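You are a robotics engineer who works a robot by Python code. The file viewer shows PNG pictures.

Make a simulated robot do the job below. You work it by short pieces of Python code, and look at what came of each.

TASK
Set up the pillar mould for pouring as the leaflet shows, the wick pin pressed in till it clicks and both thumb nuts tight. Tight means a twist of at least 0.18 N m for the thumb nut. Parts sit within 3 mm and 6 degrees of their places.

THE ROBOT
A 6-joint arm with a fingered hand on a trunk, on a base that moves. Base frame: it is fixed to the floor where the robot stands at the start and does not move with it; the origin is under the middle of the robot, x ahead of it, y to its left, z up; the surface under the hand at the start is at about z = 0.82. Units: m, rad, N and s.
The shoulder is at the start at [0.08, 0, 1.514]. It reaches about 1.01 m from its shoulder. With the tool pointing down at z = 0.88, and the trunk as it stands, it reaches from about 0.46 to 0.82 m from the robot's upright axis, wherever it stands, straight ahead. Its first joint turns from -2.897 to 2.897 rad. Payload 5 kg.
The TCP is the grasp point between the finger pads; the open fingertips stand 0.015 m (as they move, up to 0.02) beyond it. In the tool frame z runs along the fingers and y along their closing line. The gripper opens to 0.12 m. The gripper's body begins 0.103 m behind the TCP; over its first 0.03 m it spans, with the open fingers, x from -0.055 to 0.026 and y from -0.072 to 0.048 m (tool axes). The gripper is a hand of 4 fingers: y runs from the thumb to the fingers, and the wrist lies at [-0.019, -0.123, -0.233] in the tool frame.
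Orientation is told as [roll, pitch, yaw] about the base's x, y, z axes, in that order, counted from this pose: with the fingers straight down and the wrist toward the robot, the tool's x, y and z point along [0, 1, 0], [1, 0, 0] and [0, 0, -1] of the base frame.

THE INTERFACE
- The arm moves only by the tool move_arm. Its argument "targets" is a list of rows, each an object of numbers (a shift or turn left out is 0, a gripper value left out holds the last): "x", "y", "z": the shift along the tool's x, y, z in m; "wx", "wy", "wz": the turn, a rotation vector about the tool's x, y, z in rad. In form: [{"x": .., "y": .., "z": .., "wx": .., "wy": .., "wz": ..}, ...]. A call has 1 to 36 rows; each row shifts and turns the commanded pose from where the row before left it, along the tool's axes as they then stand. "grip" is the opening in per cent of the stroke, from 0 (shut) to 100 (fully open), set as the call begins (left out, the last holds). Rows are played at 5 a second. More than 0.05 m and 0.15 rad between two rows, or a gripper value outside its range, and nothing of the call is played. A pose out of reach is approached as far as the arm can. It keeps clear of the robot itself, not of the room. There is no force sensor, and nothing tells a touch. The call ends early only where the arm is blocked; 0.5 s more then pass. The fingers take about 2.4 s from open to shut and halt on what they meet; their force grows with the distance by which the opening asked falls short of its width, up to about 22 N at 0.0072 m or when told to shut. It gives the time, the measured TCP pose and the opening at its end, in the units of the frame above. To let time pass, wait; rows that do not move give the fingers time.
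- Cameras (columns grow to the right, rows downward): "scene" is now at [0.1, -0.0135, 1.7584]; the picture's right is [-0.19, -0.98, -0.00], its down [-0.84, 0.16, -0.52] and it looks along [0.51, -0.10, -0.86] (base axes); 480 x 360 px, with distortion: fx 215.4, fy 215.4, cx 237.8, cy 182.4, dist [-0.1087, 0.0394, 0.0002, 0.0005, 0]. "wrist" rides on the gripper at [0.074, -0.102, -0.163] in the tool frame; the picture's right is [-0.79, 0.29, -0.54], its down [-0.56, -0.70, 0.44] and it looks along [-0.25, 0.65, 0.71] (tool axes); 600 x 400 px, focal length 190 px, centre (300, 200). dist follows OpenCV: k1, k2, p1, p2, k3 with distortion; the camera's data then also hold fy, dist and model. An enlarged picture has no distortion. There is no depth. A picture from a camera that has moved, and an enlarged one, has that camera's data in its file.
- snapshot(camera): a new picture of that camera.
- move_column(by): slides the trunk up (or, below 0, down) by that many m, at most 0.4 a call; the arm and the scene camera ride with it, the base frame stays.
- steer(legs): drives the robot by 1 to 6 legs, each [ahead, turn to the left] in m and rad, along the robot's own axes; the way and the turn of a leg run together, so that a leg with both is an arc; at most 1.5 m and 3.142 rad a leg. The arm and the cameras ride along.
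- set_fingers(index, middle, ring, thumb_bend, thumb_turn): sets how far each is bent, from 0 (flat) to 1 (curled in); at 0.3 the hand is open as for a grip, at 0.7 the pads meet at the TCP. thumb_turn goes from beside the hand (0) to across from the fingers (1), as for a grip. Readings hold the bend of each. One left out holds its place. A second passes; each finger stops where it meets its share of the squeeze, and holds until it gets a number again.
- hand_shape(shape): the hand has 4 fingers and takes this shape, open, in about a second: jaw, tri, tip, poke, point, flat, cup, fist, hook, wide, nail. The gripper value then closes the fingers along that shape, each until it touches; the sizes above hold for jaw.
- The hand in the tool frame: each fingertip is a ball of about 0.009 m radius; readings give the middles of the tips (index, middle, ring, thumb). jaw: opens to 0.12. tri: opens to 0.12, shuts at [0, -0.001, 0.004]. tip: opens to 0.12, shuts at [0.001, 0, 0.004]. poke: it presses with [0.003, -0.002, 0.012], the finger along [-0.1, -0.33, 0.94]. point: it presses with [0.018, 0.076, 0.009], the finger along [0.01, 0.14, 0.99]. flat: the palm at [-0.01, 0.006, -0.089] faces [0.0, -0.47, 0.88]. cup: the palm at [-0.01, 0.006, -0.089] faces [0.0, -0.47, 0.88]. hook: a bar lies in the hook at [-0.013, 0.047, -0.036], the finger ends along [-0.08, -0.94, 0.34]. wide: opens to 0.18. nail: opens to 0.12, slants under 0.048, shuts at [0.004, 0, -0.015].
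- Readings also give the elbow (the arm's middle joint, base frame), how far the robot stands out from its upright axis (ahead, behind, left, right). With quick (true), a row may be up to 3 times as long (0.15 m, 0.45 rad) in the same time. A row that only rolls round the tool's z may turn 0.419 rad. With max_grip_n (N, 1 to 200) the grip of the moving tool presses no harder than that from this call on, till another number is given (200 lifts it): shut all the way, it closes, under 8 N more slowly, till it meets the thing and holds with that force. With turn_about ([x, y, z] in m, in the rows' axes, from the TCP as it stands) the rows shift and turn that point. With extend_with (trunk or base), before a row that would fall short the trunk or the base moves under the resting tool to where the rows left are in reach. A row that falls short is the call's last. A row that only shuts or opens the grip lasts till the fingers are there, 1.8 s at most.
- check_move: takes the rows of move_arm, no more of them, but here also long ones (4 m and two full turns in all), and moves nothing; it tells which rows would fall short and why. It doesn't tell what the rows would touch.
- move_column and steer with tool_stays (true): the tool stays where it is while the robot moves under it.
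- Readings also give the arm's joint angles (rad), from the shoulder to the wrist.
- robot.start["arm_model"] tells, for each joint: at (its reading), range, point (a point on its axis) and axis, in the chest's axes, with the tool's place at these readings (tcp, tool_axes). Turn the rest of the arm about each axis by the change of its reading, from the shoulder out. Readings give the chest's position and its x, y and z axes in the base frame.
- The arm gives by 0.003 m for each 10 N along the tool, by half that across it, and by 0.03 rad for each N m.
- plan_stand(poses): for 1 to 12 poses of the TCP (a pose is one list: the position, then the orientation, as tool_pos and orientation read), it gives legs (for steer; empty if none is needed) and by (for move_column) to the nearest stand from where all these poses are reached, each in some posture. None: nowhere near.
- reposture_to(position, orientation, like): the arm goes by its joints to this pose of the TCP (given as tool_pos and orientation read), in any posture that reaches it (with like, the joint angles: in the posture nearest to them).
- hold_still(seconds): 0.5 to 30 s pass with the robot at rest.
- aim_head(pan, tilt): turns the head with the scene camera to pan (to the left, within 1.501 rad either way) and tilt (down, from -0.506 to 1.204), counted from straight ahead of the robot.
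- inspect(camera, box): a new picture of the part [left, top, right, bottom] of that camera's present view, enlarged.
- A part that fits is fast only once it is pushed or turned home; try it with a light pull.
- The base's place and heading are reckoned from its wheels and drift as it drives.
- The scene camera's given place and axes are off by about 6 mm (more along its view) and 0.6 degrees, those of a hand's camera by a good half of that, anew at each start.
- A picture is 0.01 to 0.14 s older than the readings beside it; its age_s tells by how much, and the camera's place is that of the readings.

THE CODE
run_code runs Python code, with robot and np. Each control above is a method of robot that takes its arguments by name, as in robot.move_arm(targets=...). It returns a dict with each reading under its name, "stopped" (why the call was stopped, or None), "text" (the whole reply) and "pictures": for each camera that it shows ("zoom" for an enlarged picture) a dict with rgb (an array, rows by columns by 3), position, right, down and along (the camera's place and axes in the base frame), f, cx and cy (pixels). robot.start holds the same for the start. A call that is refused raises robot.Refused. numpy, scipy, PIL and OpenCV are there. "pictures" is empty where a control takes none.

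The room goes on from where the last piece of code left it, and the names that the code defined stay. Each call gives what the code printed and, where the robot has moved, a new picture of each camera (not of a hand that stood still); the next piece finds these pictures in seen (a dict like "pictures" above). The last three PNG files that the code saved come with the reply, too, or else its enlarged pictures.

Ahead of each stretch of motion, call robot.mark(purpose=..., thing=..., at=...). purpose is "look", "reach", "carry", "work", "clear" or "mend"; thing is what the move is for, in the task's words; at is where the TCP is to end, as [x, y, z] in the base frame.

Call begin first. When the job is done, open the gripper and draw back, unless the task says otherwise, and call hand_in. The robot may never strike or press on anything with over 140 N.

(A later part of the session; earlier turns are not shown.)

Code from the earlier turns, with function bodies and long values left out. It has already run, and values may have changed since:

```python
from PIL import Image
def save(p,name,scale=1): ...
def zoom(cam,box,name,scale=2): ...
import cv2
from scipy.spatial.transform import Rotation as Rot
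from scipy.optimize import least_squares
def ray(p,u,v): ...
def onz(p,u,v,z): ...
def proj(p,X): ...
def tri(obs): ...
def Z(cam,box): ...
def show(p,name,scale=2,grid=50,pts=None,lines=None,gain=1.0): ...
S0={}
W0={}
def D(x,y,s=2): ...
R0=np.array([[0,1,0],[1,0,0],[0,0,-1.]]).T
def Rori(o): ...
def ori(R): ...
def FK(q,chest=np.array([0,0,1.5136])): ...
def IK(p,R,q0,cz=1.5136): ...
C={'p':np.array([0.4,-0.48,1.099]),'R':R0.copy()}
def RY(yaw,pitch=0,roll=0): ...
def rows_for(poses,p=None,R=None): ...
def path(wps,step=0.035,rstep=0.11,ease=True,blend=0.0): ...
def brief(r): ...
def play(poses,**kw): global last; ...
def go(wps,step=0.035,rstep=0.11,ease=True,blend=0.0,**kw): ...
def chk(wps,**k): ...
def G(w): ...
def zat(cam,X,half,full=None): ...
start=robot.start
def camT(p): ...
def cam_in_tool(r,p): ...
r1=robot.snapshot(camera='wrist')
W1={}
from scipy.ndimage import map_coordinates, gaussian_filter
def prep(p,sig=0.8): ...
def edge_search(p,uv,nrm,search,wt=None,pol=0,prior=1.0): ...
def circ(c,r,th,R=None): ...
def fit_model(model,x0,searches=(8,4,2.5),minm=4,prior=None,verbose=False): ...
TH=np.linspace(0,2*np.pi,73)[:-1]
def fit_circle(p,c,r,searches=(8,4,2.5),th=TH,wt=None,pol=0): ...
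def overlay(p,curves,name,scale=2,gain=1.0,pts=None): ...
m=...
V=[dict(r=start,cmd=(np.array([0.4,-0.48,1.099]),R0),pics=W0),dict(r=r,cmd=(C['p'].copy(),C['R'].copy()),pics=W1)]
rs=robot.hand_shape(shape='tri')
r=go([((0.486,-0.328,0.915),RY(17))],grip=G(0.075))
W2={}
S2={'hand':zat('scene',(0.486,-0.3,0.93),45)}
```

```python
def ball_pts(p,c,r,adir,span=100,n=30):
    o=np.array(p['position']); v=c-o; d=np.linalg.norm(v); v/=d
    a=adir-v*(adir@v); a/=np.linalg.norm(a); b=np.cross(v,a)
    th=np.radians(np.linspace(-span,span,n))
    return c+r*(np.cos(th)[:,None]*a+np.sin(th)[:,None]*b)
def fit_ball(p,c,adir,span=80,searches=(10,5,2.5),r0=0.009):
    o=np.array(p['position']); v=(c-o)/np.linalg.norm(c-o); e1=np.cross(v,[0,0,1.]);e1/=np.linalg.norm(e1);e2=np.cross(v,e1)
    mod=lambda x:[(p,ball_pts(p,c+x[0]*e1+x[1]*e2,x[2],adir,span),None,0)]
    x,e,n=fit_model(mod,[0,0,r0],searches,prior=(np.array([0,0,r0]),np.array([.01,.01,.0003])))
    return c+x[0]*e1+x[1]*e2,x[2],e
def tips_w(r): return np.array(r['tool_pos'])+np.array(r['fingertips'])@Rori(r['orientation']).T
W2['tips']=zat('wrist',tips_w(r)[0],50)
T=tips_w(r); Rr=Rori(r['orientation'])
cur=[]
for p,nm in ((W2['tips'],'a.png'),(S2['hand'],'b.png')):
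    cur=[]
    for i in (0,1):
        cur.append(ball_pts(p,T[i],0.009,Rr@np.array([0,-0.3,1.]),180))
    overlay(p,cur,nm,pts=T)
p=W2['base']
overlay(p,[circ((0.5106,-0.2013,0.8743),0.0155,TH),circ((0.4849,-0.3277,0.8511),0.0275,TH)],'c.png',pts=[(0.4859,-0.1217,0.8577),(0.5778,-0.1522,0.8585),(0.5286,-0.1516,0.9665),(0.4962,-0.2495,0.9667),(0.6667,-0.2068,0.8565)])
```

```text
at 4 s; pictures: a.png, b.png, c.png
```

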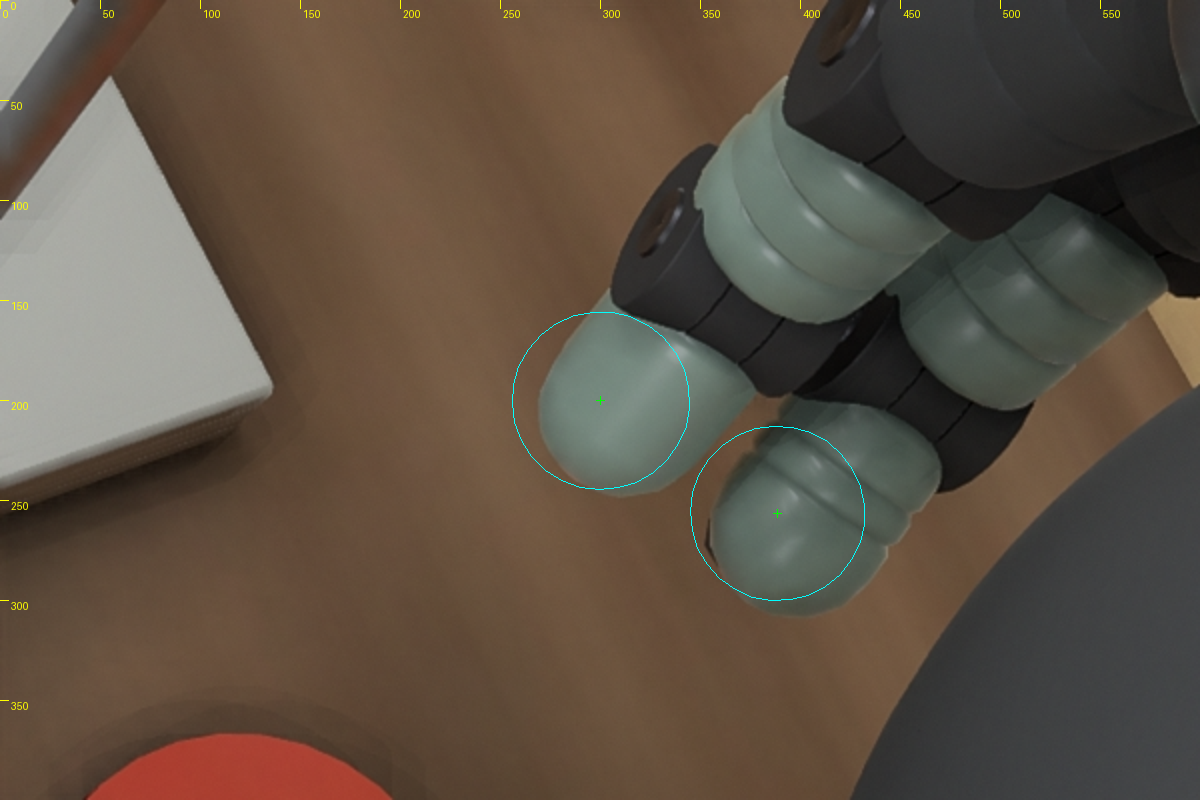

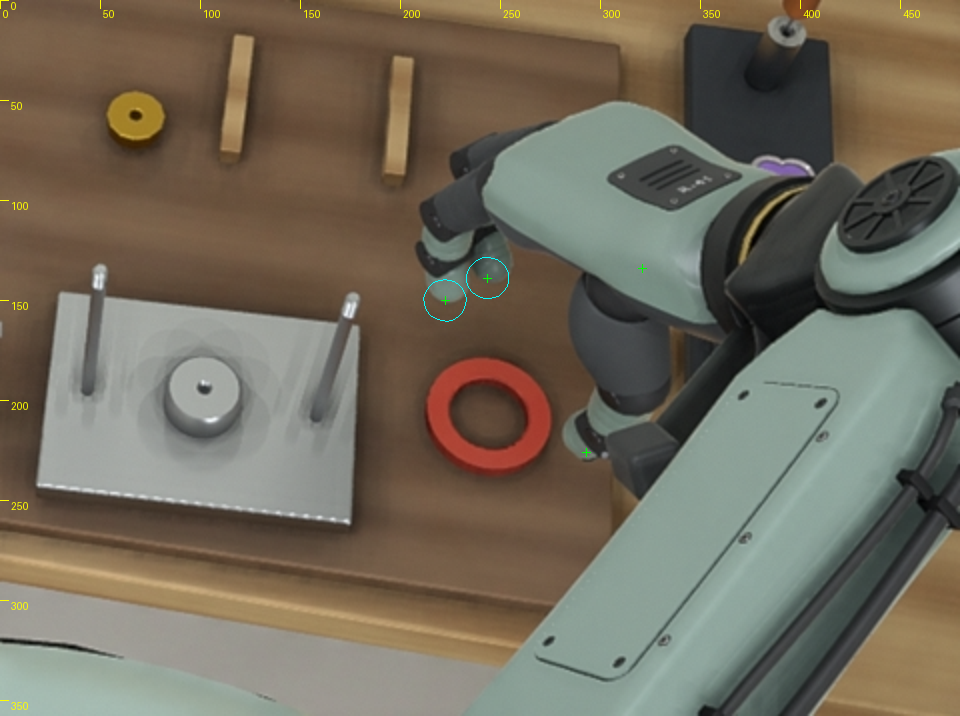

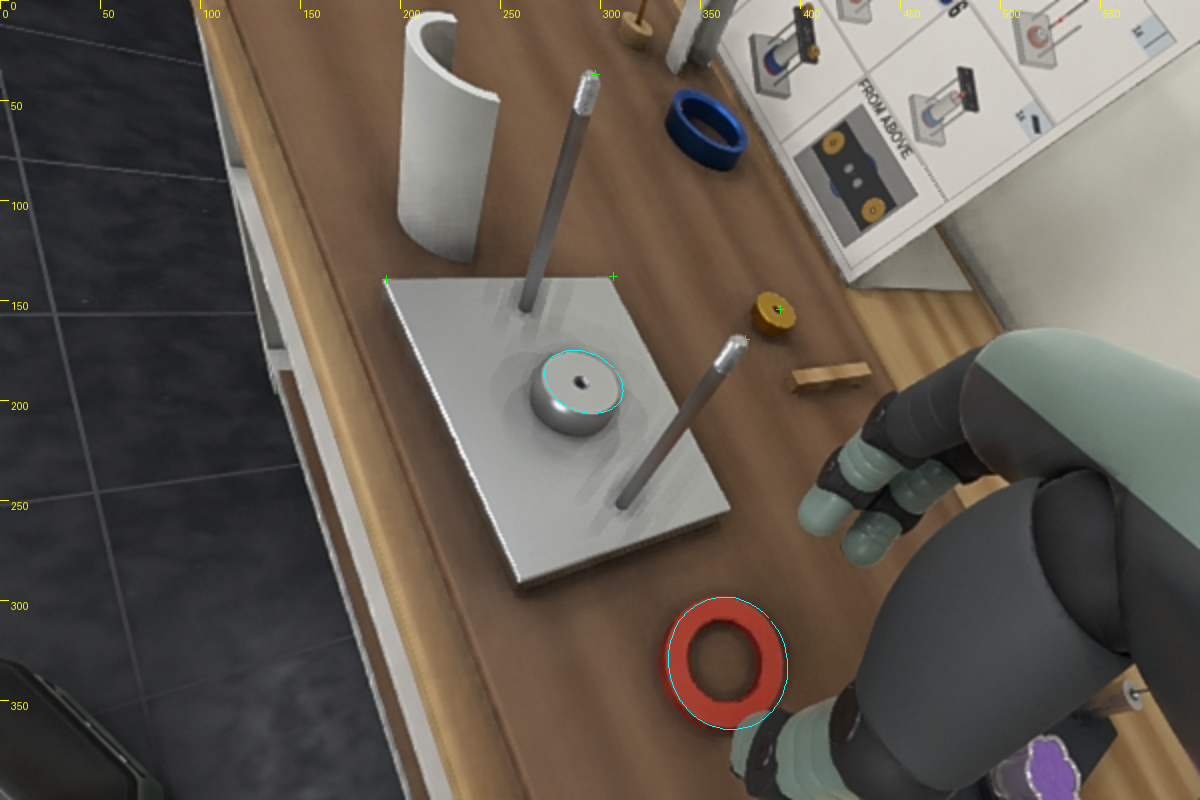

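```python
# leaflet plane
BR,_=tri([(S0['all'],*D(541,349)),(W1['base'],*D(912,243)),(W2['base'],*D(848,284))])
BL,_=tri([(S0['all'],*D(224,302)),(W1['left'],*D(737,272))])
TR,_=tri([(S0['all'],*D(571,101)),(r1['pictures']['wrist'],396,80),(seen['wrist'],435,47)])
print(BL,BR,TR)
eu=(BR-BL)/np.linalg.norm(BR-BL); ev=BR-TR; Hh=np.linalg.norm(ev); ev-=eu*(ev@eu); ev/=np.linalg.norm(ev); LO=BL-ev*Hh; Wd=np.linalg.norm(BR-BL)
res=0.0005
gu,gv=np.meshgrid(np.arange(0,Wd,res),np.arange(0,Hh,res)); GP=LO+gu[...,None]*eu+gv[...,None]*ev
def rect(p):
    uv=proj(p,GP).astype(np.float32); g=cv2.cvtColor(np.asarray(p['rgb']).astype(np.uint8),cv2.COLOR_RGB2GRAY)
    return cv2.remap(g,uv[...,0],uv[...,1],cv2.INTER_LINEAR,borderValue=0)
ims=[rect(p) for p in (S0['leaf'],W0['leaf'],W1['leaf'],W2['leaf'])]
Image.fromarray(np.vstack([np.hstack(ims[:2]),np.hstack(ims[2:])])).save('a.png')
print(ims[0].shape)
```

```text
[0.9539 0.1859 0.8308] [ 0.8072 -0.2051  0.8223] [ 0.9454 -0.2609  1.0865]
(607, 836)
at 4 s; pictures: a.png
```

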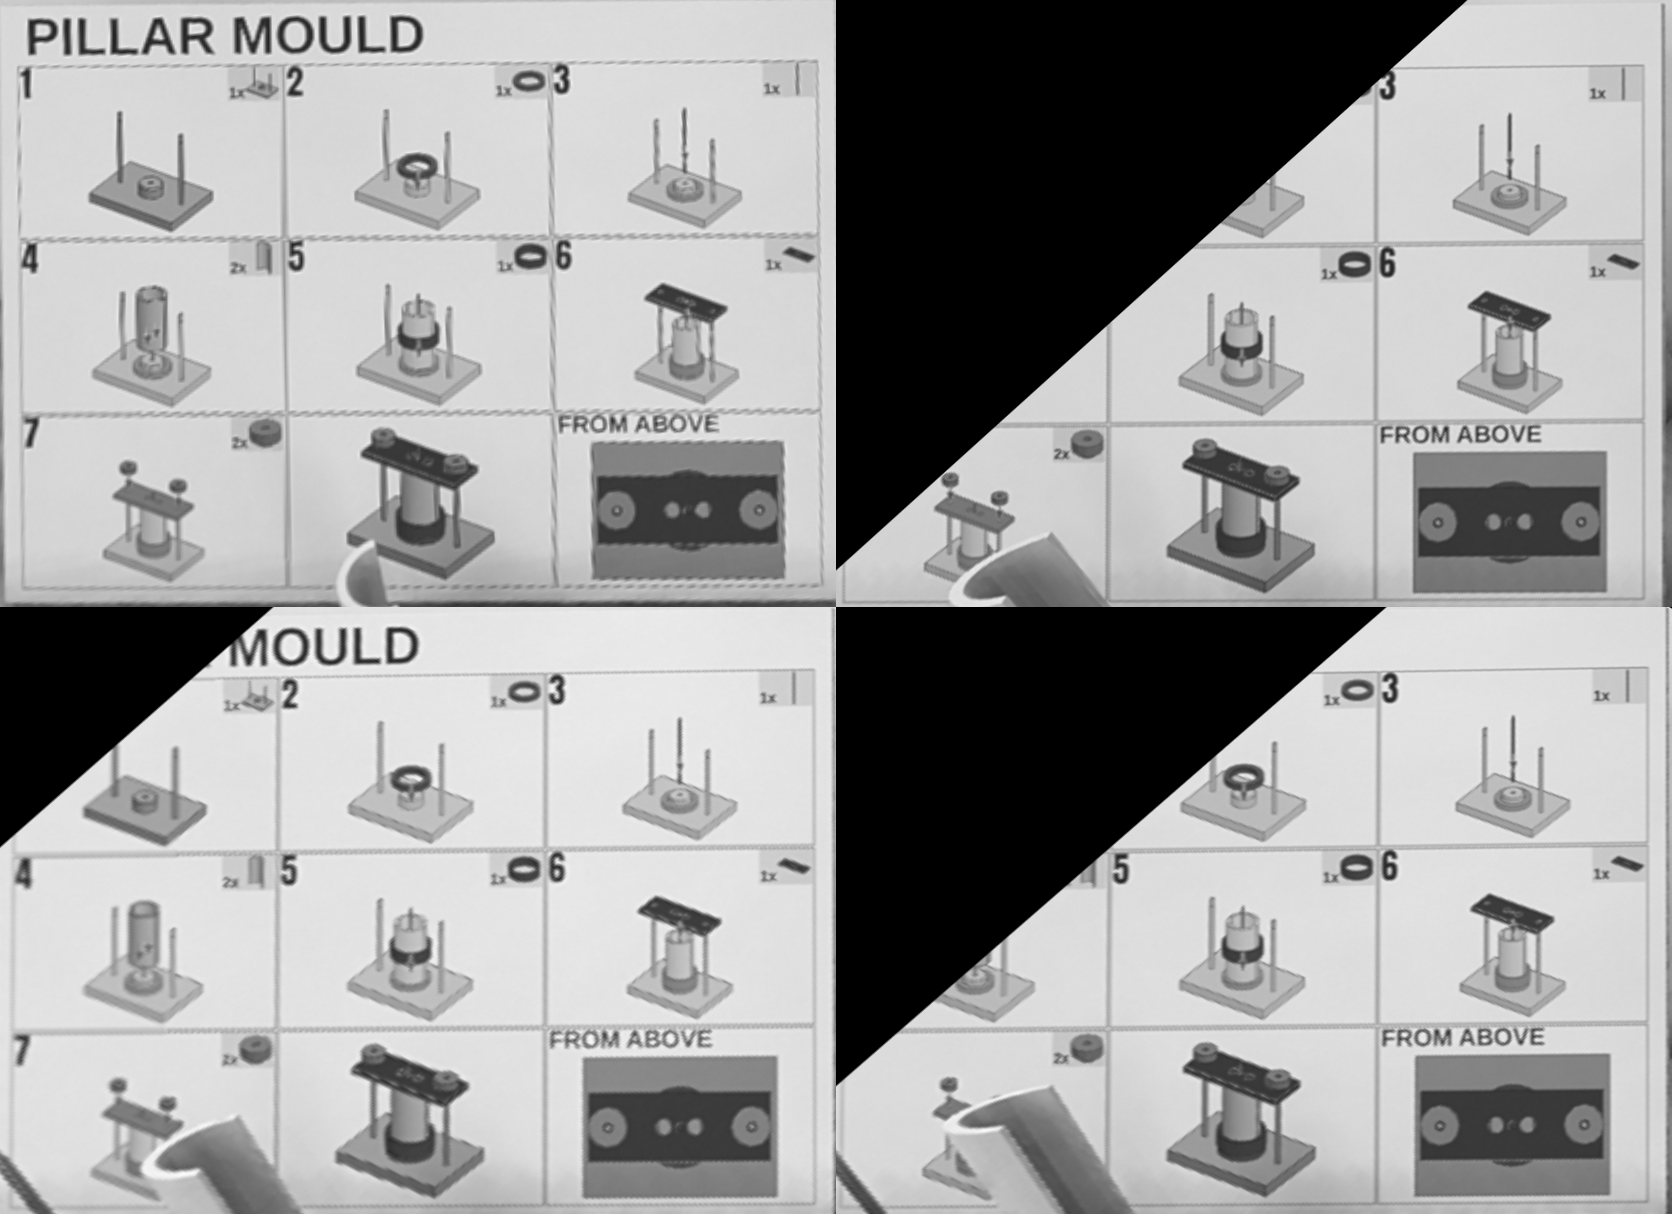

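```python
LREF=ims[0]
LP=[(120,190),(150,205),(260,90),(290,85),(415,175),(530,85),(562,82),(685,190),(785,85),(30,260),(150,330),(260,262),(297,258),(418,335),(530,258),(565,258),(685,310),(790,258),(265,437),(385,445),(455,465),(420,525),(600,426),(690,426),(617,510),(688,510),(760,510),(80,40),(200,38),(330,37),(400,35)]
def leaf_obs(p,R=28,minc=0.9):
    im=rect(p); out={}
    for k,(u,v) in enumerate(LP):
        h=24
        if u-h<0 or v-h<0: continue
        t=LREF[v-h:v+h+1,u-h:u+h+1]
        x0,y0=max(0,u-h-R),max(0,v-h-R); w=im[y0:v+h+R+1,x0:u+h+R+1]
        if w.shape[0]<=t.shape[0]+2 or w.shape[1]<=t.shape[1]+2: continue
        c=cv2.matchTemplate(cv2.GaussianBlur(w,(0,0),1.2),cv2.GaussianBlur(t,(0,0),1.2),cv2.TM_CCOEFF_NORMED); j,i=np.unravel_index(c.argmax(),c.shape)
        if c.max()<minc or not(0<j<c.shape[0]-1 and 0<i<c.shape[1]-1): continue
        if (w[j:j+2*h+1,i:i+2*h+1]==0).any(): continue
        di=0.5*(c[j,i-1]-c[j,i+1])/(c[j,i-1]-2*c[j,i]+c[j,i+1]); dj=0.5*(c[j-1,i]-c[j+1,i])/(c[j-1,i]-2*c[j,i]+c[j+1,i])
        X=LO+(x0+i+di+h)*res*eu+(y0+j+dj+h)*res*ev
        out['L%d'%k]=X
    return out
def nrm(p,uv): return np.array([(uv[0]-p['cx'])/p['f'],(uv[1]-p['cy'])/p['f']])
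OBS=[]  # (view, name, normalised xy, sigma)
VIEW={'S0':('scene',)+camT(S0['base']),'W0':('wrist',)+camT(W0['base']),'W1':('wrist',)+camT(W1['base']),'W2':('wrist',)+camT(W2['base'])}
def addobs(vn,name,p,uv,sig=0.6): OBS.append((vn,name,nrm(p,uv),sig/p['f']))
for vn,p in (('S0',S0['leaf']),('W0',W0['leaf']),('W1',W1['leaf']),('W2',W2['leaf'])):
    o=leaf_obs(p); print(vn,len(o))
    for k,X in o.items(): addobs(vn,k,p,proj(p,X),0.5)
man={'S0':[(S0['base'],{'hole':(452,378),'cNL':(247,497),'cFL':(276,262),'cFR':(640,303),'cNR':(631,542),'pL':(325,231),'pR':(633,266),'nut1':(368,45),'gask':(799,410),'s1R':(198,297),'s1L':(82,286)}),
 (S0['left'],{'nut2':(371,489),'holder':(581,341),'s2n':(636,191),'s2f':(613,117),'collar':(815,340),'pintop':(536,177),'h1':(184,272),'h2':(110,476),'hc':(148,373)})],
 'W0':[(W0['base'],{'hole':(602,434),'cNL':(322,362),'cFL':(621,302),'cFR':(837,542),'cNR':(589,648),'pL':(469,119),'pR':(696,371),'nut1':(876,297),'gask':(858,692),'s1R':(381,135),'s1L':(294,42)}),
 (W0['left'],{'nut2':(203,161),'holder':(723,386),'s2n':(873,219),'s2f':(960,193),'collar':(968,617)})],
 'W1':[(W1['base'],{'hole':(583,397),'cNL':(380,295),'cFL':(623,269),'cFR':(746,521),'cNR':(516,607),'pL':(582,123),'pR':(717,391),'nut1':(815,289),'gask':(735,683),'s1R':(494,119),'s1L':(452,36)}),
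 (W1['left'],{'nut2':(429,303),'holder':(705,480),'s2n':(847,384),'s2f':(903,373),'collar':(828,659),'pintop':(785,218),'h1':(575,209),'h2':(315,120),'hc':(453,167)})],
 'W2':[(W2['base'],{'hole':(581,382),'cNL':(384,281),'cFL':(610,279),'cFR':(729,509),'cNR':(518,582),'pL':(591,74),'pR':(740,340),'nut1':(777,310),'gask':(725,661),'s1R':(496,97),'s1L':(454,18)})]}
fine={'hole':('b6',0.8735,0.0152),'gask':('g6',0.850,0.0275)}
PICS={'S0':S0,'W0':W0,'W1':W1,'W2':W2}
for vn,L in man.items():
    for p,d in L:
        for k,a in d.items():
            if k in fine:
                key,z,rad=fine[k]; pp=PICS[vn][key] if vn!='S0' else S0['base']
                c,rr,e=fit_circle(pp,onz(p,*D(*a),z),rad,searches=(3,2,1.5)); print(vn,k,c,round(rr,5),round(e,2))
                addobs(vn,k,pp,proj(pp,c),0.4)
            else: addobs(vn,k,p,D(*a),0.7)
# fingertip balls
TIP=[]
for vn,p,guess in (('W2',W2['tips'],[(625,410),(798,530)]),('S0',S2['hand'],[(447,281),(491,261)])):
    for i in (0,1):
        o,d=ray(p,*D(*guess[i])); c0=o+d*np.linalg.norm(T[i]-o)
        c,rr,e=fit_ball(p,c0,Rr@np.array([0,-0.3,1.]),span=70,searches=(4,2.5,2)); print(vn,i,c-T[i],rr,e)
        TIP.append((vn,T[i],nrm(p,proj(p,c)),0.001/np.linalg.norm(T[i]-o)))
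```

```text
S0 31
W0 16
W1 28
W2 19
S0 hole [ 0.5185 -0.1985  0.8735] 0.01536 0.11
S0 gask [ 0.4939 -0.3265  0.85  ] 0.02772 0.1
W0 hole [ 0.5114 -0.2012  0.8735] 0.01523 0.14
W0 gask [ 0.4863 -0.3286  0.85  ] 0.02751 0.14
W1 hole [ 0.5106 -0.2012  0.8735] 0.01516 0.14
W1 gask [ 0.4855 -0.328   0.85  ] 0.02734 0.15
W2 hole [ 0.5093 -0.2008  0.8735] 0.01504 0.1
W2 gask [ 0.4828 -0.3264  0.85  ] 0.02847 0.65
W2 0 [ 0.0008 -0.0022  0.001 ] 0.008851511435040394 0.16062916737510657
W2 1 [-0.0005 -0.0025  0.0001] 0.008509292998906 0.34898204407563027
S0 0 [ 0.0069 -0.0026  0.0044] 0.008998582003740596 0.05841391266958217
S0 1 [ 0.0058 -0.0029  0.0041] 0.00907512949824726 0.11253783390429828
at 4 s; pictures: none, as the robot has not moved
```

```python
def BA(sp=0.0008,sr=0.0015,usetips=True,extra=None,quiet=False):
    names=sorted({o[1] for o in OBS}); names=[n for n in names if len({o[0] for o in OBS if o[1]==n})>1]
    obs=[o for o in OBS if o[1] in names]; vn=list(VIEW)
    X0=[]
    for n in names:
        A=np.zeros((3,3));b=np.zeros(3)
        for o in obs:
            if o[1]==n:
                _,c,M=VIEW[o[0]]; d=M@np.r_[o[2],1]; d/=np.linalg.norm(d); Q=np.eye(3)-np.outer(d,d);A+=Q;b+=Q@c
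        X0.append(np.linalg.solve(A,b))
    vi=np.array([vn.index(o[0]) for o in obs]); ni=np.array([names.index(o[1]) for o in obs]); xy=np.array([o[2] for o in obs]); sg=np.array([o[3] for o in obs])
    nv=len(vn)
    def cams(x):
        cs=[];Ms=[]
        for i,v in enumerate(vn):
            kind,c,M=VIEW[v]; m=x[0:6] if kind=='wrist' else x[6:12]; e=x[12+6*i:18+6*i]
            cs.append(c+M@m[:3]+e[:3]); Ms.append(Rot.from_rotvec(e[3:]).as_matrix()@M@Rot.from_rotvec(m[3:]).as_matrix())
        return np.array(cs),np.array(Ms)
    pr=np.r_[[0.002,0.002,0.0035],[0.004]*3,[0.0035,0.0035,0.007],[0.007]*3,np.concatenate([[sp]*3+[sr]*3 if VIEW[v][0]=='wrist' else [0.0003]*3+[0.0003]*3 for v in vn])]
    n0=12+6*nv
    def f(x):
        cs,Ms=cams(x); X=x[n0:].reshape(-1,3)
        Y=np.einsum('nij,ni->nj',Ms[vi],X[ni]-cs[vi]); r=[((Y[:,:2]/Y[:,2:]-xy)/sg[:,None]).ravel(),x[:n0]/pr]
        if usetips:
            for v,P,q,s in TIP:
                i=vn.index(v); y=Ms[i].T@(P-cs[i]); r.append((y[:2]/y[2]-q)/s)
        P=dict(zip(names,X))
        if extra: r.append(np.array(extra(P)))
        return np.concatenate(r)
    s=least_squares(f,np.r_[np.zeros(n0),np.ravel(X0)],loss='soft_l1',f_scale=2.0,x_scale=1e-3)
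    x=s.x; sd=np.sqrt(np.diag(np.linalg.inv(s.jac.T@s.jac)))
    P=dict(zip(names,x[n0:].reshape(-1,3))); SD=dict(zip(names,sd[n0:].reshape(-1,3)))
    if not quiet:
        print('rms',np.sqrt(np.mean(s.fun[:2*len(obs)]**2)))
        print('wrist',x[:6],sd[:6]);print('scene',x[6:12],sd[6:12])
        for i,v in enumerate(vn): print(v,x[12+6*i:18+6*i])
        for n in names:
            if not(n[0]=='L'): print(n,P[n],SD[n])
        rr=s.fun[:2*len(obs)].reshape(-1,2)
        print('outliers',[(o[0],o[1],e.round(1)) for o,e in zip(obs,rr) if np.abs(e).max()>3])
    cs,Ms=cams(x)
    return dict(wrist=x[:6],scene=x[6:12],P=P,cams={v:(c,M) for v,c,M in zip(vn,cs,Ms)})
def flat(P):
    z=[P[k][2] for k in ('cNL','cFL','cFR','cNR')]
    return list((np.array(z)-np.mean(z))/0.0004)+[(P['pL'][2]-P['pR'][2])/0.0005,(P['nut1'][2]-P['nut2'][2])/0.0006,(P['s1R'][2]-P['s2n'][2])/0.0006,(P['h1'][2]-P['h2'][2])/0.0005]
B=BA(extra=flat)
```

```text
rms 0.5025652791503403
wrist [-0.0026 -0.0006  0.0027  0.0016 -0.0001 -0.0046] [0.0009 0.0009 0.0021 0.0023 0.0022 0.003 ]
scene [ 0.0002 -0.0009 -0.     -0.0096 -0.0016 -0.0024] [0.0026 0.0025 0.0038 0.0024 0.0026 0.0032]
S0 [ 0. -0.  0.  0.  0.  0.]
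W0 [-0.0008  0.0001 -0.      0.0006  0.0005 -0.0001]
W1 [-0.      0.0006 -0.0001  0.0006  0.0004  0.0003]
W2 [ 0.0008 -0.0001 -0.0001 -0.0014 -0.0013  0.0004]
cFL [ 0.5815 -0.1466  0.8491] [0.0018 0.0009 0.0022]
cFR [ 0.5388 -0.2774  0.8491] [0.0016 0.0008 0.0022]
cNL [ 0.488  -0.1164  0.849 ] [0.0016 0.001  0.0022]
cNR [ 0.446  -0.2478  0.8491] [0.0014 0.0008 0.0022]
collar [ 0.7553 -0.0594  0.8527] [0.0026 0.0014 0.0024]
gask [ 0.4889 -0.326   0.8407] [0.0014 0.0008 0.0022]
h1 [0.8461 0.1966 0.8436] [0.0033 0.0025 0.0026]
h2 [0.7483 0.2292 0.8436] [0.003  0.0026 0.0026]
hc [0.7965 0.2128 0.8438] [0.0032 0.0026 0.0026]
holder [0.7758 0.0353 0.8492] [0.0028 0.0018 0.0024]
hole [ 0.5135 -0.197   0.8656] [0.0015 0.0007 0.0021]
nut1 [ 0.6697 -0.2025  0.8502] [0.0021 0.001  0.0023]
nut2 [0.7179 0.1253 0.8505] [0.0027 0.0021 0.0024]
pL [ 0.5294 -0.1481  0.9623] [0.0016 0.0009 0.0019]
pR [ 0.4978 -0.2463  0.9621] [0.0015 0.0007 0.0019]
pintop [0.7791 0.0387 0.9514] [0.0027 0.0018 0.0021]
s1L [ 0.5473 -0.0679  0.919 ] [0.0018 0.0011 0.0021]
s1R [ 0.5355 -0.1065  0.919 ] [0.0017 0.001  0.0021]
s2f [0.8326 0.0071 0.9187] [0.0029 0.0018 0.0022]
s2n [0.7933 0.0021 0.9186] [0.0027 0.0017 0.0021]
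outliers [('W1', 'collar', array([-0.7, -3. ])), ('W2', 'hole', array([-3.4,  1.2])), ('W2', 'gask', array([ 2.5, -3.2]))]
at 4 s; pictures: none, as the robot has not moved
```

```python
z=Z('wrist',[240,160,360,240]); print(z['f'],z['cx'],z['cy'])
z=Z('wrist',[0,0,120,80]); print(z['f'],z['cx'],z['cy'])
z=Z('wrist',[0,0,600,400]); print(z['f'],z['cx'],z['cy'])
off=np.array([-0.0005,0.0011,0.0001])
for v in V:
    c,M=camT(v['pics']['base']); P,R=v['cmd']; P=P+off
    print('cmd ',R.T@(c-P),np.degrees(Rot.from_matrix((R.T@M)@(R0.T@camT(W0['base'])[1]).T).as_rotvec()))
    rr=v['r']; P=np.array(rr['tool_pos']);R=Rori(rr['orientation'])
    print('read',R.T@(c-P),np.degrees(Rot.from_matrix((R.T@M)@(R0.T@camT(W0['base'])[1]).T).as_rotvec()))
    P,R,_=FK(rr['joint angles'],np.array(rr['chest position']))
    print('fk  ',R.T@(c-P),np.degrees(Rot.from_matrix((R.T@M)@(R0.T@camT(W0['base'])[1]).T).as_rotvec()))
for i in range(3):
    p=robot.snapshot(camera='wrist')['pictures']['wrist']; print(p['position'],p['along'])
```

```text
951.8 300.0 200.0
951.8 1500.0 1000.0
190.4 300.0 200.0
cmd  [ 0.0728 -0.101  -0.1637] [-0. -0. -0.]
read [ 0.0744 -0.102  -0.1639] [ 0.0574 -0.1719 -0.0572]
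fk   [ 0.0729 -0.101  -0.1641] [-0.0208 -0.0268 -0.0133]
cmd  [ 0.0732 -0.1014 -0.1632] [ 0.1905 -0.011   0.3058]
read [ 0.0721 -0.1029 -0.1641] [-0.1532  0.1032  0.0363]
fk   [ 0.0717 -0.1033 -0.1647] [-0.1036 -0.0008  0.083 ]
cmd  [ 0.0729 -0.1014 -0.1637] [0.1535 0.2057 0.2784]
read [ 0.0729 -0.1019 -0.1637] [-0.1327  0.091   0.0654]
fk   [ 0.0727 -0.103  -0.1643] [0.015  0.2594 0.1143]
[ 0.3672 -0.2868  1.0788] [ 0.6948 -0.0522 -0.7173]
[ 0.3672 -0.2868  1.0788] [ 0.6948 -0.0522 -0.7173]
[ 0.3672 -0.2868  1.0788] [ 0.6948 -0.0522 -0.7173]
at 4 s; pictures: 052_zoom.png, 053_zoom.png, 054_zoom.png
```

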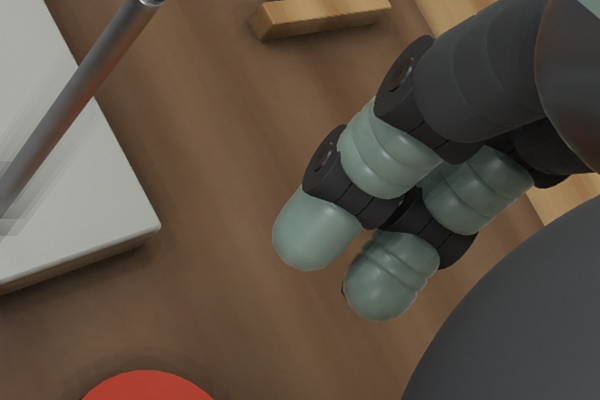

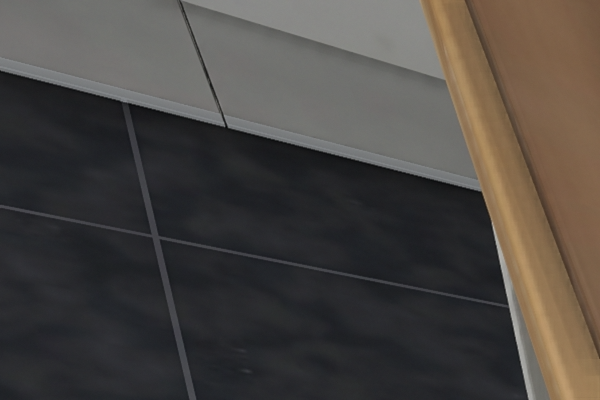

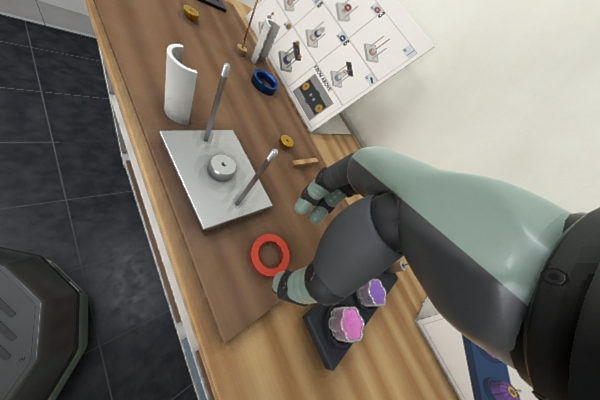

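```python
def ray(p,u,v):
    d=np.array(p['along'])+np.array(p['right'])*(u+.5-p['cx'])/p['f']+np.array(p['down'])*(v+.5-p['cy'])/p['f']
    return np.array(p['position'],float),d/np.linalg.norm(d)
def proj(p,X):
    X=np.asarray(X,float)-np.array(p['position'])
    a=X@np.array(p['along'])
    return np.stack([p['cx']-.5+p['f']*(X@np.array(p['right']))/a,p['cy']-.5+p['f']*(X@np.array(p['down']))/a],-1)
def nrm(p,uv): return np.array([(uv[0]+.5-p['cx'])/p['f'],(uv[1]+.5-p['cy'])/p['f']])
LREF=rect(S0['leaf'])
def fit_gask(p,c,searches=(5,3,2),mask=None):
    # top outer + top inner circle on the far/near arcs that border the mat, bottom circles on the other arcs
    o=np.array(p['position']); a=np.arctan2(o[1]-c[1],o[0]-c[0]); near=a+np.linspace(-1.3,1.3,30); far=near+np.pi
    def mod(x):
        ct=(x[0],x[1],c[2]); cb=(x[0],x[1],c[2]-x[4])
        return [(p,circ(ct,x[2],far),(1,-.7,-.3),0),(p,circ(cb,x[2],near),(1,-.7,-.3),0),(p,circ(ct,x[3],near),(1,-.7,-.3),0),(p,circ(cb,x[3],far),(1,-.7,-.3),0),(p,circ(ct,x[2],near),None,0)]
    x,e,n=fit_model(mod,[c[0],c[1],0.0278,0.0178,0.005],searches)
    return x,e,[m[1] for m in mod(x)]
OBS=[]
for vn,p in (('S0',S0['leaf']),('W0',W0['leaf']),('W1',W1['leaf']),('W2',W2['leaf'])):
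    for k,X in leaf_obs(p).items(): addobs(vn,k,p,proj(p,X),0.4)
for vn,L in man.items():
    for p,d in L:
        for k,a in d.items():
            if k=='hole':
                pp=PICS[vn]['b6'] if vn!='S0' else S0['base']
                c,rr,e=fit_circle(pp,onz(p,*D(*a),0.868),0.0155,searches=(3,2,1.5)); print(vn,k,c,round(rr,5),round(e,2)); addobs(vn,k,pp,proj(pp,c),0.4)
            elif k=='gask':
                pp=PICS[vn]['g6'] if vn!='S0' else S0['base']
                x,e,cv=fit_gask(pp,onz(p,*D(*a),0.843),searches=(2,1.5,1.5) if vn in('S0','W0') else (4,2.5,2)); print(vn,k,x,round(e,2)); addobs(vn,k,pp,proj(pp,[x[0],x[1],0.843]),0.5)
                if vn=='W2': overlay(pp,cv,'a.png')
            else: addobs(vn,k,p,D(*a),0.7)
TIP=[]
CT=(np.array([0.073,-0.1016,-0.1637]),R0.T@camT(W0['base'])[1])
def tool_from_cam(p):
    c,M=camT(p); R=M@CT[1].T; return c-R@CT[0],R
Pt,Rt=tool_from_cam(W2['base']); T=Pt+np.array(r['fingertips'])@Rt.T
for vn,p,guess in (('W2',W2['tips'],[(625,410),(798,530)]),('S0',S2['hand'],[(447,281),(491,261)])):
    for i in (0,1):
        o,d=ray(p,*D(*guess[i])); c0=o+d*np.linalg.norm(T[i]-o)
        c,rr,e=fit_ball(p,c0,Rr@np.array([0,-0.3,1.]),span=70,searches=(4,2.5,2))
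        TIP.append((vn,T[i],nrm(p,proj(p,c)),0.001/np.linalg.norm(T[i]-o)))
B=BA(extra=flat,sp=0.0002,sr=0.0003)
B2=BA(extra=flat,sp=0.0008,sr=0.0015)
```

```text
S0 hole [ 0.5206 -0.1999  0.868 ] 0.01545 0.1
S0 gask [ 0.4965 -0.3293  0.028   0.0179  0.0066] 0.14
W0 hole [ 0.5144 -0.1986  0.868 ] 0.01545 0.14
W0 gask [ 0.4895 -0.3276  0.028   0.0182  0.0076] 0.16
W1 hole [ 0.5134 -0.1998  0.868 ] 0.01544 0.13
W1 gask [ 0.4884 -0.329   0.028   0.0181  0.0078] 0.16
W2 hole [ 0.5131 -0.1987  0.868 ] 0.01544 0.1
W2 gask [ 0.4881 -0.3279  0.028   0.0182  0.0079] 0.2
rms 0.3765206822051816
wrist [-0.0018 -0.0008  0.0031  0.0022 -0.0026 -0.0066] [0.0006 0.0008 0.0018 0.0019 0.0012 0.0018]
scene [ 0.0003 -0.0019 -0.0018 -0.0102 -0.0026 -0.0046] [0.0023 0.0022 0.0021 0.002  0.0023 0.002 ]
S0 [ 0. -0.  0.  0.  0.  0.]
W0 [-0.0001 -0.     -0.      0.0001  0.0001 -0.0003]
W1 [ 0.      0.0006 -0.0001  0.0002  0.0002  0.0004]
W2 [ 0.     -0.0004  0.0001 -0.0002 -0.0004 -0.    ]
cFL [ 0.5823 -0.1464  0.8479] [0.0015 0.0007 0.0019]
cFR [ 0.5398 -0.2778  0.8479] [0.0014 0.0007 0.0019]
cNL [ 0.4884 -0.1163  0.8479] [0.0014 0.0007 0.0019]
cNR [ 0.4466 -0.2482  0.8479] [0.0012 0.0006 0.0019]
collar [ 0.7562 -0.0586  0.8515] [0.002 0.001 0.002]
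gask [ 0.4897 -0.3263  0.8409] [0.0013 0.0006 0.002 ]
h1 [0.8467 0.1984 0.8423] [0.0024 0.0015 0.0019]
h2 [0.7485 0.2309 0.8423] [0.0022 0.0015 0.0019]
hc [0.7969 0.2146 0.8425] [0.0023 0.0016 0.002 ]
holder [0.7766 0.0365 0.848 ] [0.0021 0.0012 0.0019]
hole [ 0.5142 -0.1969  0.8647] [0.0013 0.0006 0.0019]
nut1 [ 0.671  -0.2023  0.849 ] [0.0016 0.0008 0.0019]
nut2 [0.7183 0.1267 0.8493] [0.002  0.0013 0.0019]
pL [ 0.5301 -0.1479  0.9616] [0.0014 0.0007 0.0017]
pR [ 0.4987 -0.2465  0.9614] [0.0013 0.0007 0.0017]
pintop [0.78   0.04   0.9505] [0.0021 0.0012 0.0018]
s1L [ 0.5478 -0.0675  0.9184] [0.0015 0.0008 0.0018]
s1R [ 0.5361 -0.1061  0.9182] [0.0015 0.0008 0.0018]
s2f [0.8337 0.0084 0.9176] [0.0022 0.0012 0.0018]
s2n [0.7942 0.0032 0.9177] [0.0021 0.0011 0.0018]
outliers [('W1', 'collar', array([-0.7, -3.1]))]
rms 0.34931464504418774
wrist [-0.0026 -0.001   0.002   0.0019  0.0001 -0.0047] [0.0009 0.0009 0.0021 0.0023 0.0022 0.003 ]
scene [-0.0005 -0.0006 -0.0017 -0.0085 -0.0016 -0.0025] [0.0025 0.0024 0.0037 0.0023 0.0026 0.0031]
S0 [0. 0. 0. 0. 0. 0.]
W0 [-0.0006  0.0001 -0.0001  0.0005  0.0001 -0.0003]
W1 [ 0.0003  0.0006 -0.0001  0.0003  0.0005  0.0008]
W2 [ 0.0003 -0.0002  0.     -0.0011 -0.001   0.0001]
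cFL [ 0.5821 -0.1464  0.849 ] [0.0018 0.0009 0.0022]
cFR [ 0.5393 -0.2775  0.849 ] [0.0016 0.0008 0.0022]
cNL [ 0.4883 -0.1161  0.849 ] [0.0016 0.001  0.0022]
cNR [ 0.4462 -0.2478  0.849 ] [0.0014 0.0008 0.0022]
collar [ 0.756  -0.0591  0.8529] [0.0025 0.0014 0.0024]
gask [ 0.4891 -0.3258  0.8421] [0.0014 0.0008 0.0022]
h1 [0.847  0.1974 0.8437] [0.0033 0.0025 0.0025]
h2 [0.749  0.23   0.8437] [0.003  0.0025 0.0025]
hc [0.7972 0.2136 0.8439] [0.0031 0.0025 0.0026]
holder [0.7765 0.0358 0.8494] [0.0027 0.0018 0.0024]
hole [ 0.5138 -0.1967  0.8658] [0.0015 0.0007 0.0021]
nut1 [ 0.6704 -0.2025  0.8503] [0.0021 0.001  0.0023]
nut2 [0.7186 0.1261 0.8506] [0.0027 0.002  0.0023]
pL [ 0.5297 -0.1478  0.9625] [0.0016 0.0009 0.0019]
pR [ 0.4981 -0.2462  0.9623] [0.0014 0.0007 0.0019]
pintop [0.7797 0.0393 0.9519] [0.0027 0.0018 0.0021]
s1L [ 0.5476 -0.0675  0.9193] [0.0017 0.0011 0.0021]
s1R [ 0.5358 -0.1062  0.9192] [0.0017 0.001  0.002 ]
s2f [0.8334 0.0076 0.9191] [0.0029 0.0018 0.0022]
s2n [0.7941 0.0027 0.9189] [0.0027 0.0016 0.0021]
outliers [('W1', 'collar', array([-0.7, -3.1]))]
at 4 s; pictures: a.png
```

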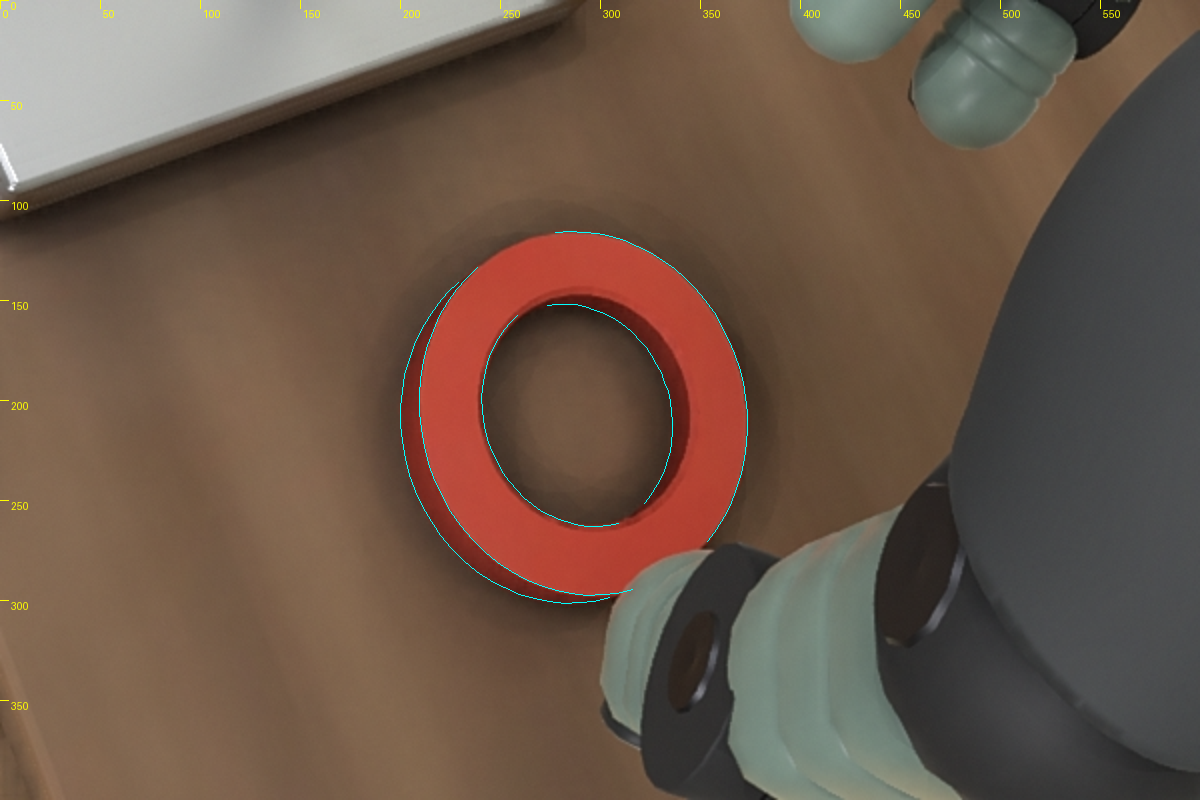

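```python
MOUNT={'wrist':(B['wrist']+B2['wrist'])/2,'scene':(B['scene']+B2['scene'])/2}
def fix(p,cam):
    q={k:v for k,v in p.items()}; raw=p.get('raw',None) or camT(p); c,M=raw; m=MOUNT[cam]
    c2=c+M@m[:3]; M2=M@Rot.from_rotvec(m[3:]).as_matrix()
    q.update(position=c2,right=M2[:,0],down=M2[:,1],along=M2[:,2],raw=raw,cam=cam); return q
def tool_from_cam(p):
    c,M=p['raw'] if 'raw' in p else camT(p); R=M@CT[1].T; return c-R@CT[0],R
def ZW(X,half,cam='wrist'): return fix(zat(cam,X,half),cam)
def ZS(X,half=40): return ZW(X,half,'scene')
def now():
    P,R=tool_from_cam(robot.snapshot(camera='wrist')['pictures']['wrist']); print(' true~',P,np.degrees(ori(R)).round(2),' err',(P-C['p'])*1000); return P,R
C['p']=C['p']+off
now()
r=go([((0.4893,-0.3262,0.8475),RY(17))],step=0.02)
P,R=now()
W3={'g6':ZW((0.4895,-0.326,0.841),65),'base':fix(Z('wrist',[130,0,360,300]),'wrist'),'b6':ZW((0.514,-0.197,0.865),100),'leaf':fix(Z('wrist',[240,0,440,140]),'wrist')}
x,e,cv=fit_gask(W3['g6'],np.array((0.4895,-0.326,0.841))); print(x,e)
overlay(W3['g6'],cv,'a.png',pts=P+np.array(r['fingertips'])@R.T)
s=ZS((0.4895,-0.31,0.85)); overlay(s,[],'b.png',pts=P+np.array(r['fingertips'])@R.T)
```

```text
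true~ [ 0.4849 -0.3271  0.9146] [ 0.21  0.15 16.72]  err [-0.586  -0.1513 -0.5331]
t 5.7 stopped None 
 pos [ 0.4892 -0.3263  0.8481] cmd [ 0.4893 -0.3262  0.8475] ori [ 0.11  0.29 16.79] cmd [ 0.  0. 17.] 
 w 0.074 bend [0.45, 0.45, 0.95, 0.45, 0.99] q [0.908, 0.265, 0.0, 1.272, 0.614, -1.325, -1.288] chest [0.0003, 0.0004, 1.5136] 
 tips [[0.0107, 0.0462, 0.0058], [-0.0113, 0.0461, 0.004], [-0.0335, -0.0087, -0.0647], [0.0007, -0.0471, 0.0021]]
 true~ [ 0.4884 -0.3274  0.8475] [ 0.17  0.11 16.73]  err [-0.9314 -1.1803  0.0026]
[ 0.4889 -0.3273  0.0277  0.0182  0.0078] 0.23570228002399135
at 6 s; pictures: scene, wrist, a.png, b.png
```

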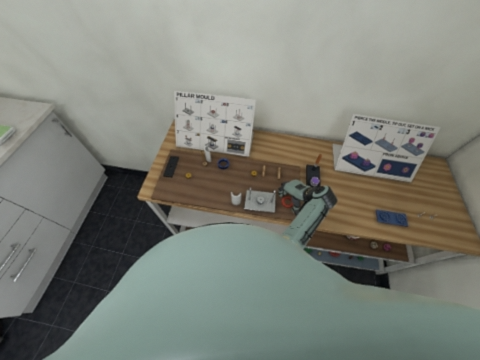

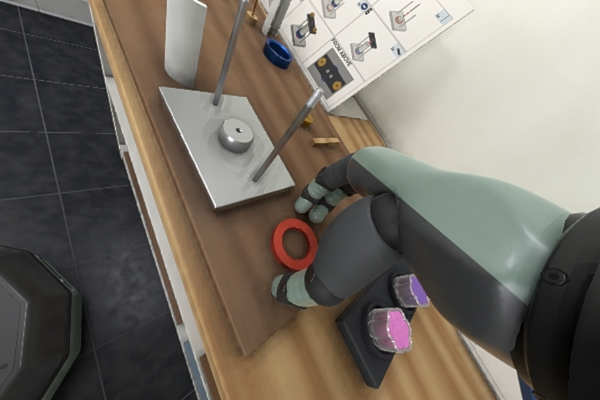

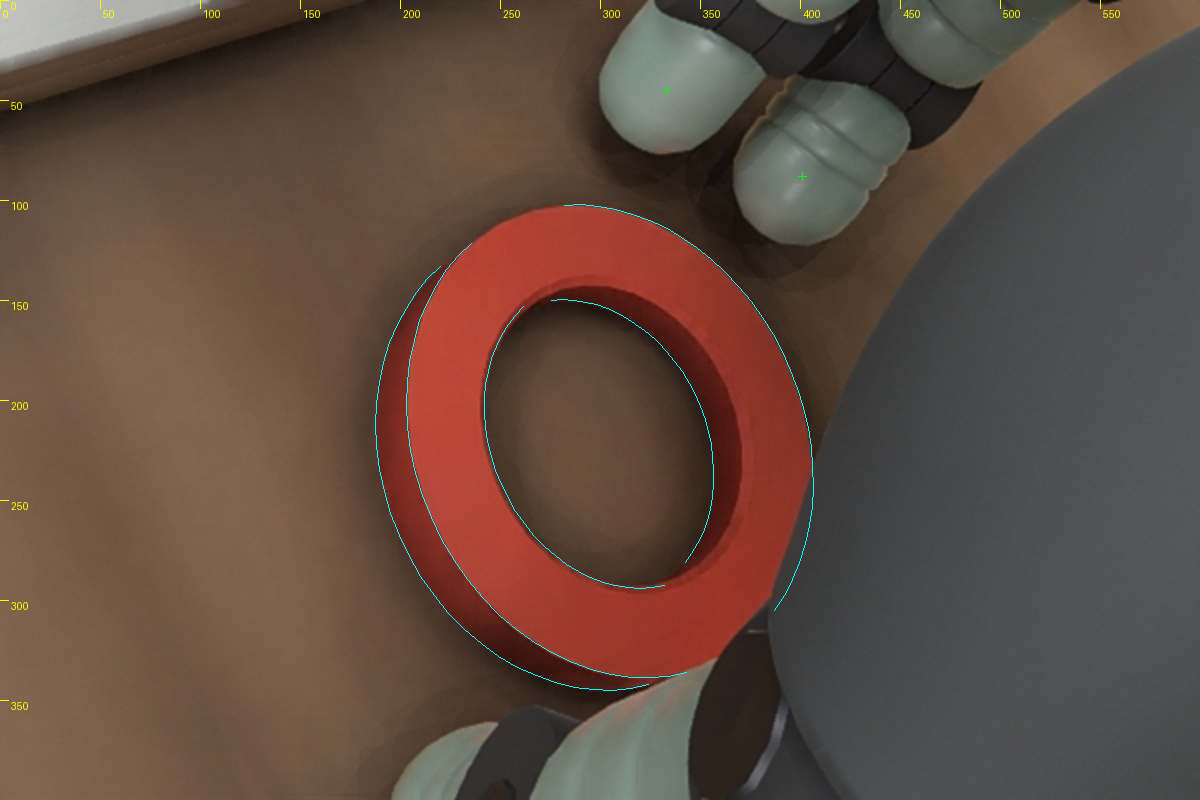

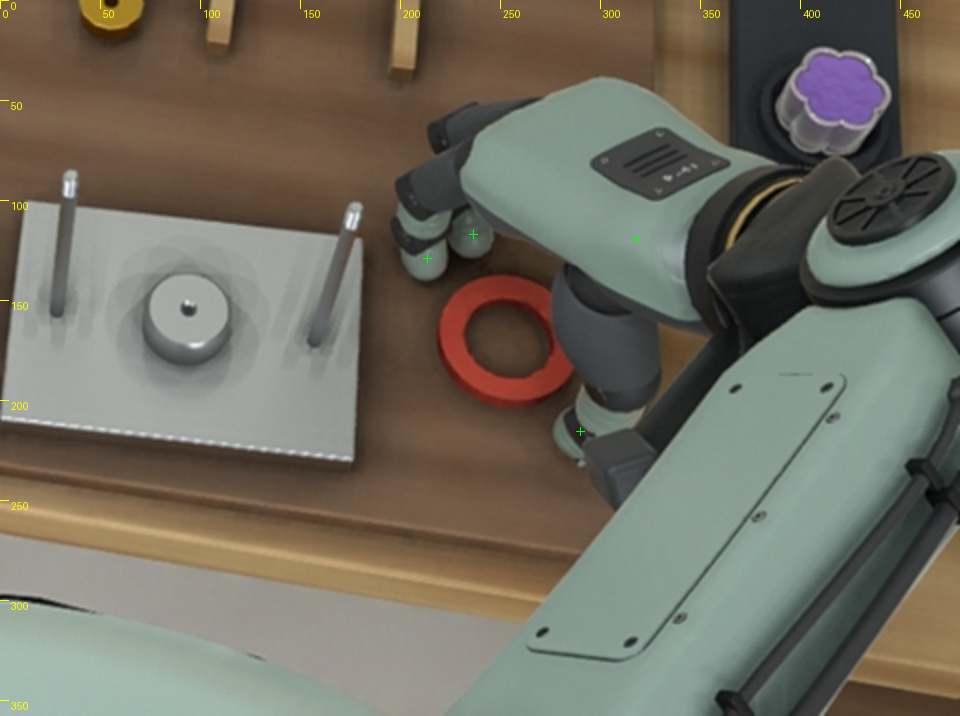

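```python
def hold(n=1,**kw): return play([(C['p'].copy(),C['R'].copy())]*n,**kw)
r=hold(1,grip=0,max_grip_n=10)
P,R=now()
g=ZW((0.4895,-0.326,0.841),65); x,e,cv=fit_gask(g,np.array((0.4895,-0.3273,0.841))); print(x,e)
overlay(g,cv,'a.png',pts=P+np.array(r['fingertips'])@R.T)
```

```text
t 7.6 stopped None 
 pos [ 0.4893 -0.3262  0.8483] cmd [ 0.4893 -0.3262  0.8475] ori [ 0.    0.06 16.73] cmd [ 0.  0. 17.] 
 w 0.0456 bend [0.55, 0.55, 0.98, 0.53, 1.0] q [0.908, 0.265, 0.0, 1.274, 0.614, -1.325, -1.288] chest [0.0003, 0.0005, 1.5136] 
 tips [[0.0121, 0.0302, 0.0045], [-0.0104, 0.0314, 0.0049], [-0.0327, -0.0081, -0.0712], [0.0001, -0.0345, 0.002]]
 true~ [ 0.4885 -0.3272  0.8478] [ 0.1   0.08 16.7 ]  err [-0.8005 -0.9909  0.2501]
[ 0.4865 -0.3278  0.0277  0.0182  0.0027] 0.31887735325614347
at 8 s; pictures: scene, wrist, a.png
```

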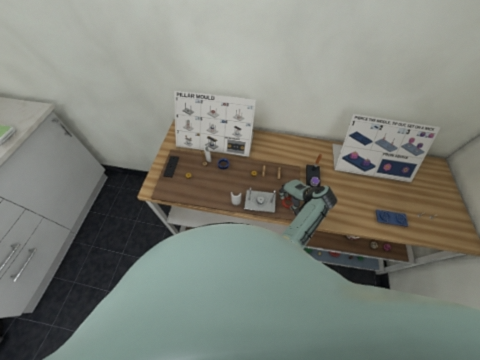

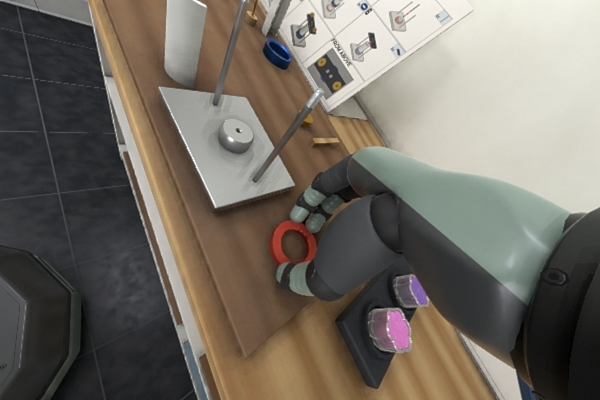

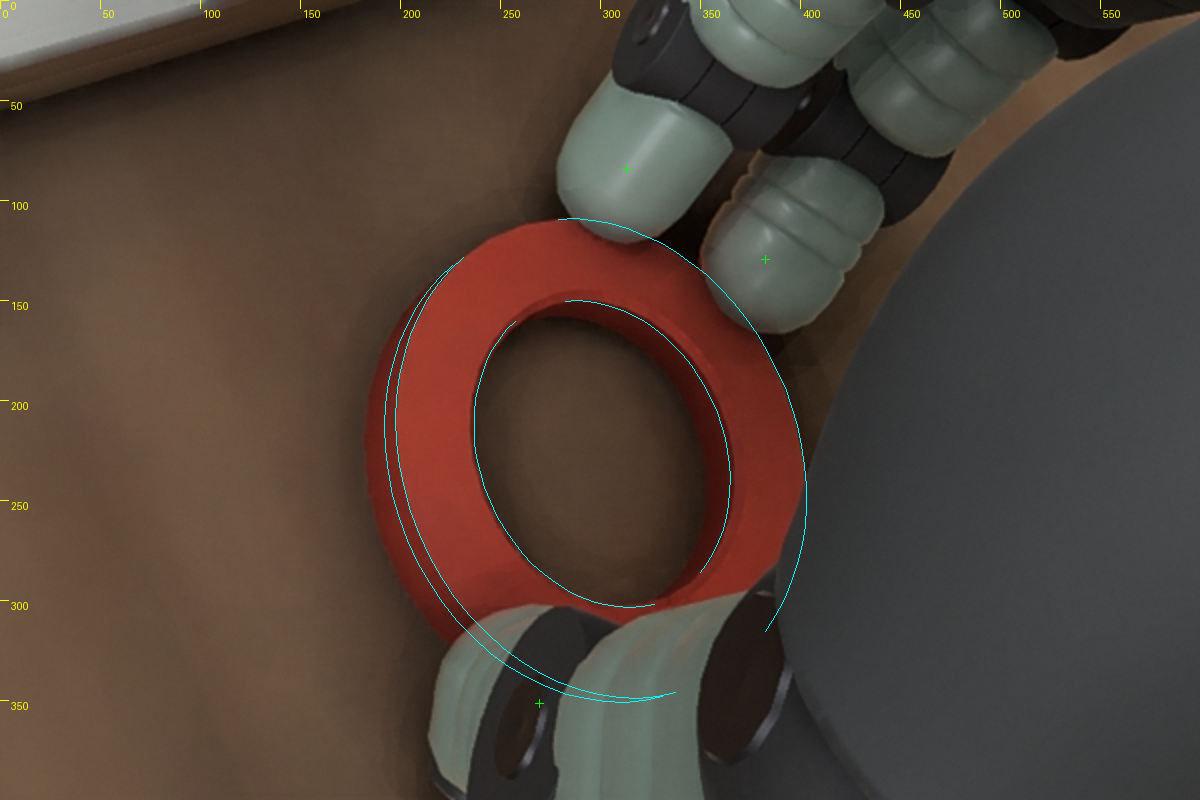

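```python
robot.mark(purpose='carry',thing='red gasket',at=[0.514,-0.197,0.863])
r=go([(C['p']+[0,0,0.02],RY(17))],step=0.008,ease=False)
P,R=now()
g=ZW(P+[0,0,-0.007],65)
overlay(g,[circ(P+R@[0,-0.0023,0.007],0.028,TH),circ(P+R@[0,-0.0023,0.007],0.0182,TH)],'a.png',pts=P+np.array(r['fingertips'])@R.T)
s=ZS(P); overlay(s,[circ(P+R@[0,-0.0023,0.007],0.028,TH)],'b.png',pts=P+np.array(r['fingertips'])@R.T)
```

```text
t 8.7 stopped None 
 pos [ 0.4891 -0.3266  0.868 ] cmd [ 0.4893 -0.3262  0.8675] ori [ 0.    0.17 16.73] cmd [ 0.  0. 17.] 
 w 0.0293 bend [0.61, 0.61, 0.95, 0.59, 1.0] q [0.906, 0.258, 0.0, 1.339, 0.606, -1.372, -1.253] chest [0.0003, 0.0004, 1.5136] 
 tips [[0.0113, 0.0223, 0.0051], [-0.0111, 0.0228, 0.0048], [-0.0331, -0.0084, -0.0647], [0.0001, -0.0249, 0.004]]
 true~ [ 0.4887 -0.3259  0.8661] [ 0.05  0.11 16.77]  err [-0.5887  0.2808 -1.3536]
at 9 s; pictures: scene, wrist, a.png, b.png
```

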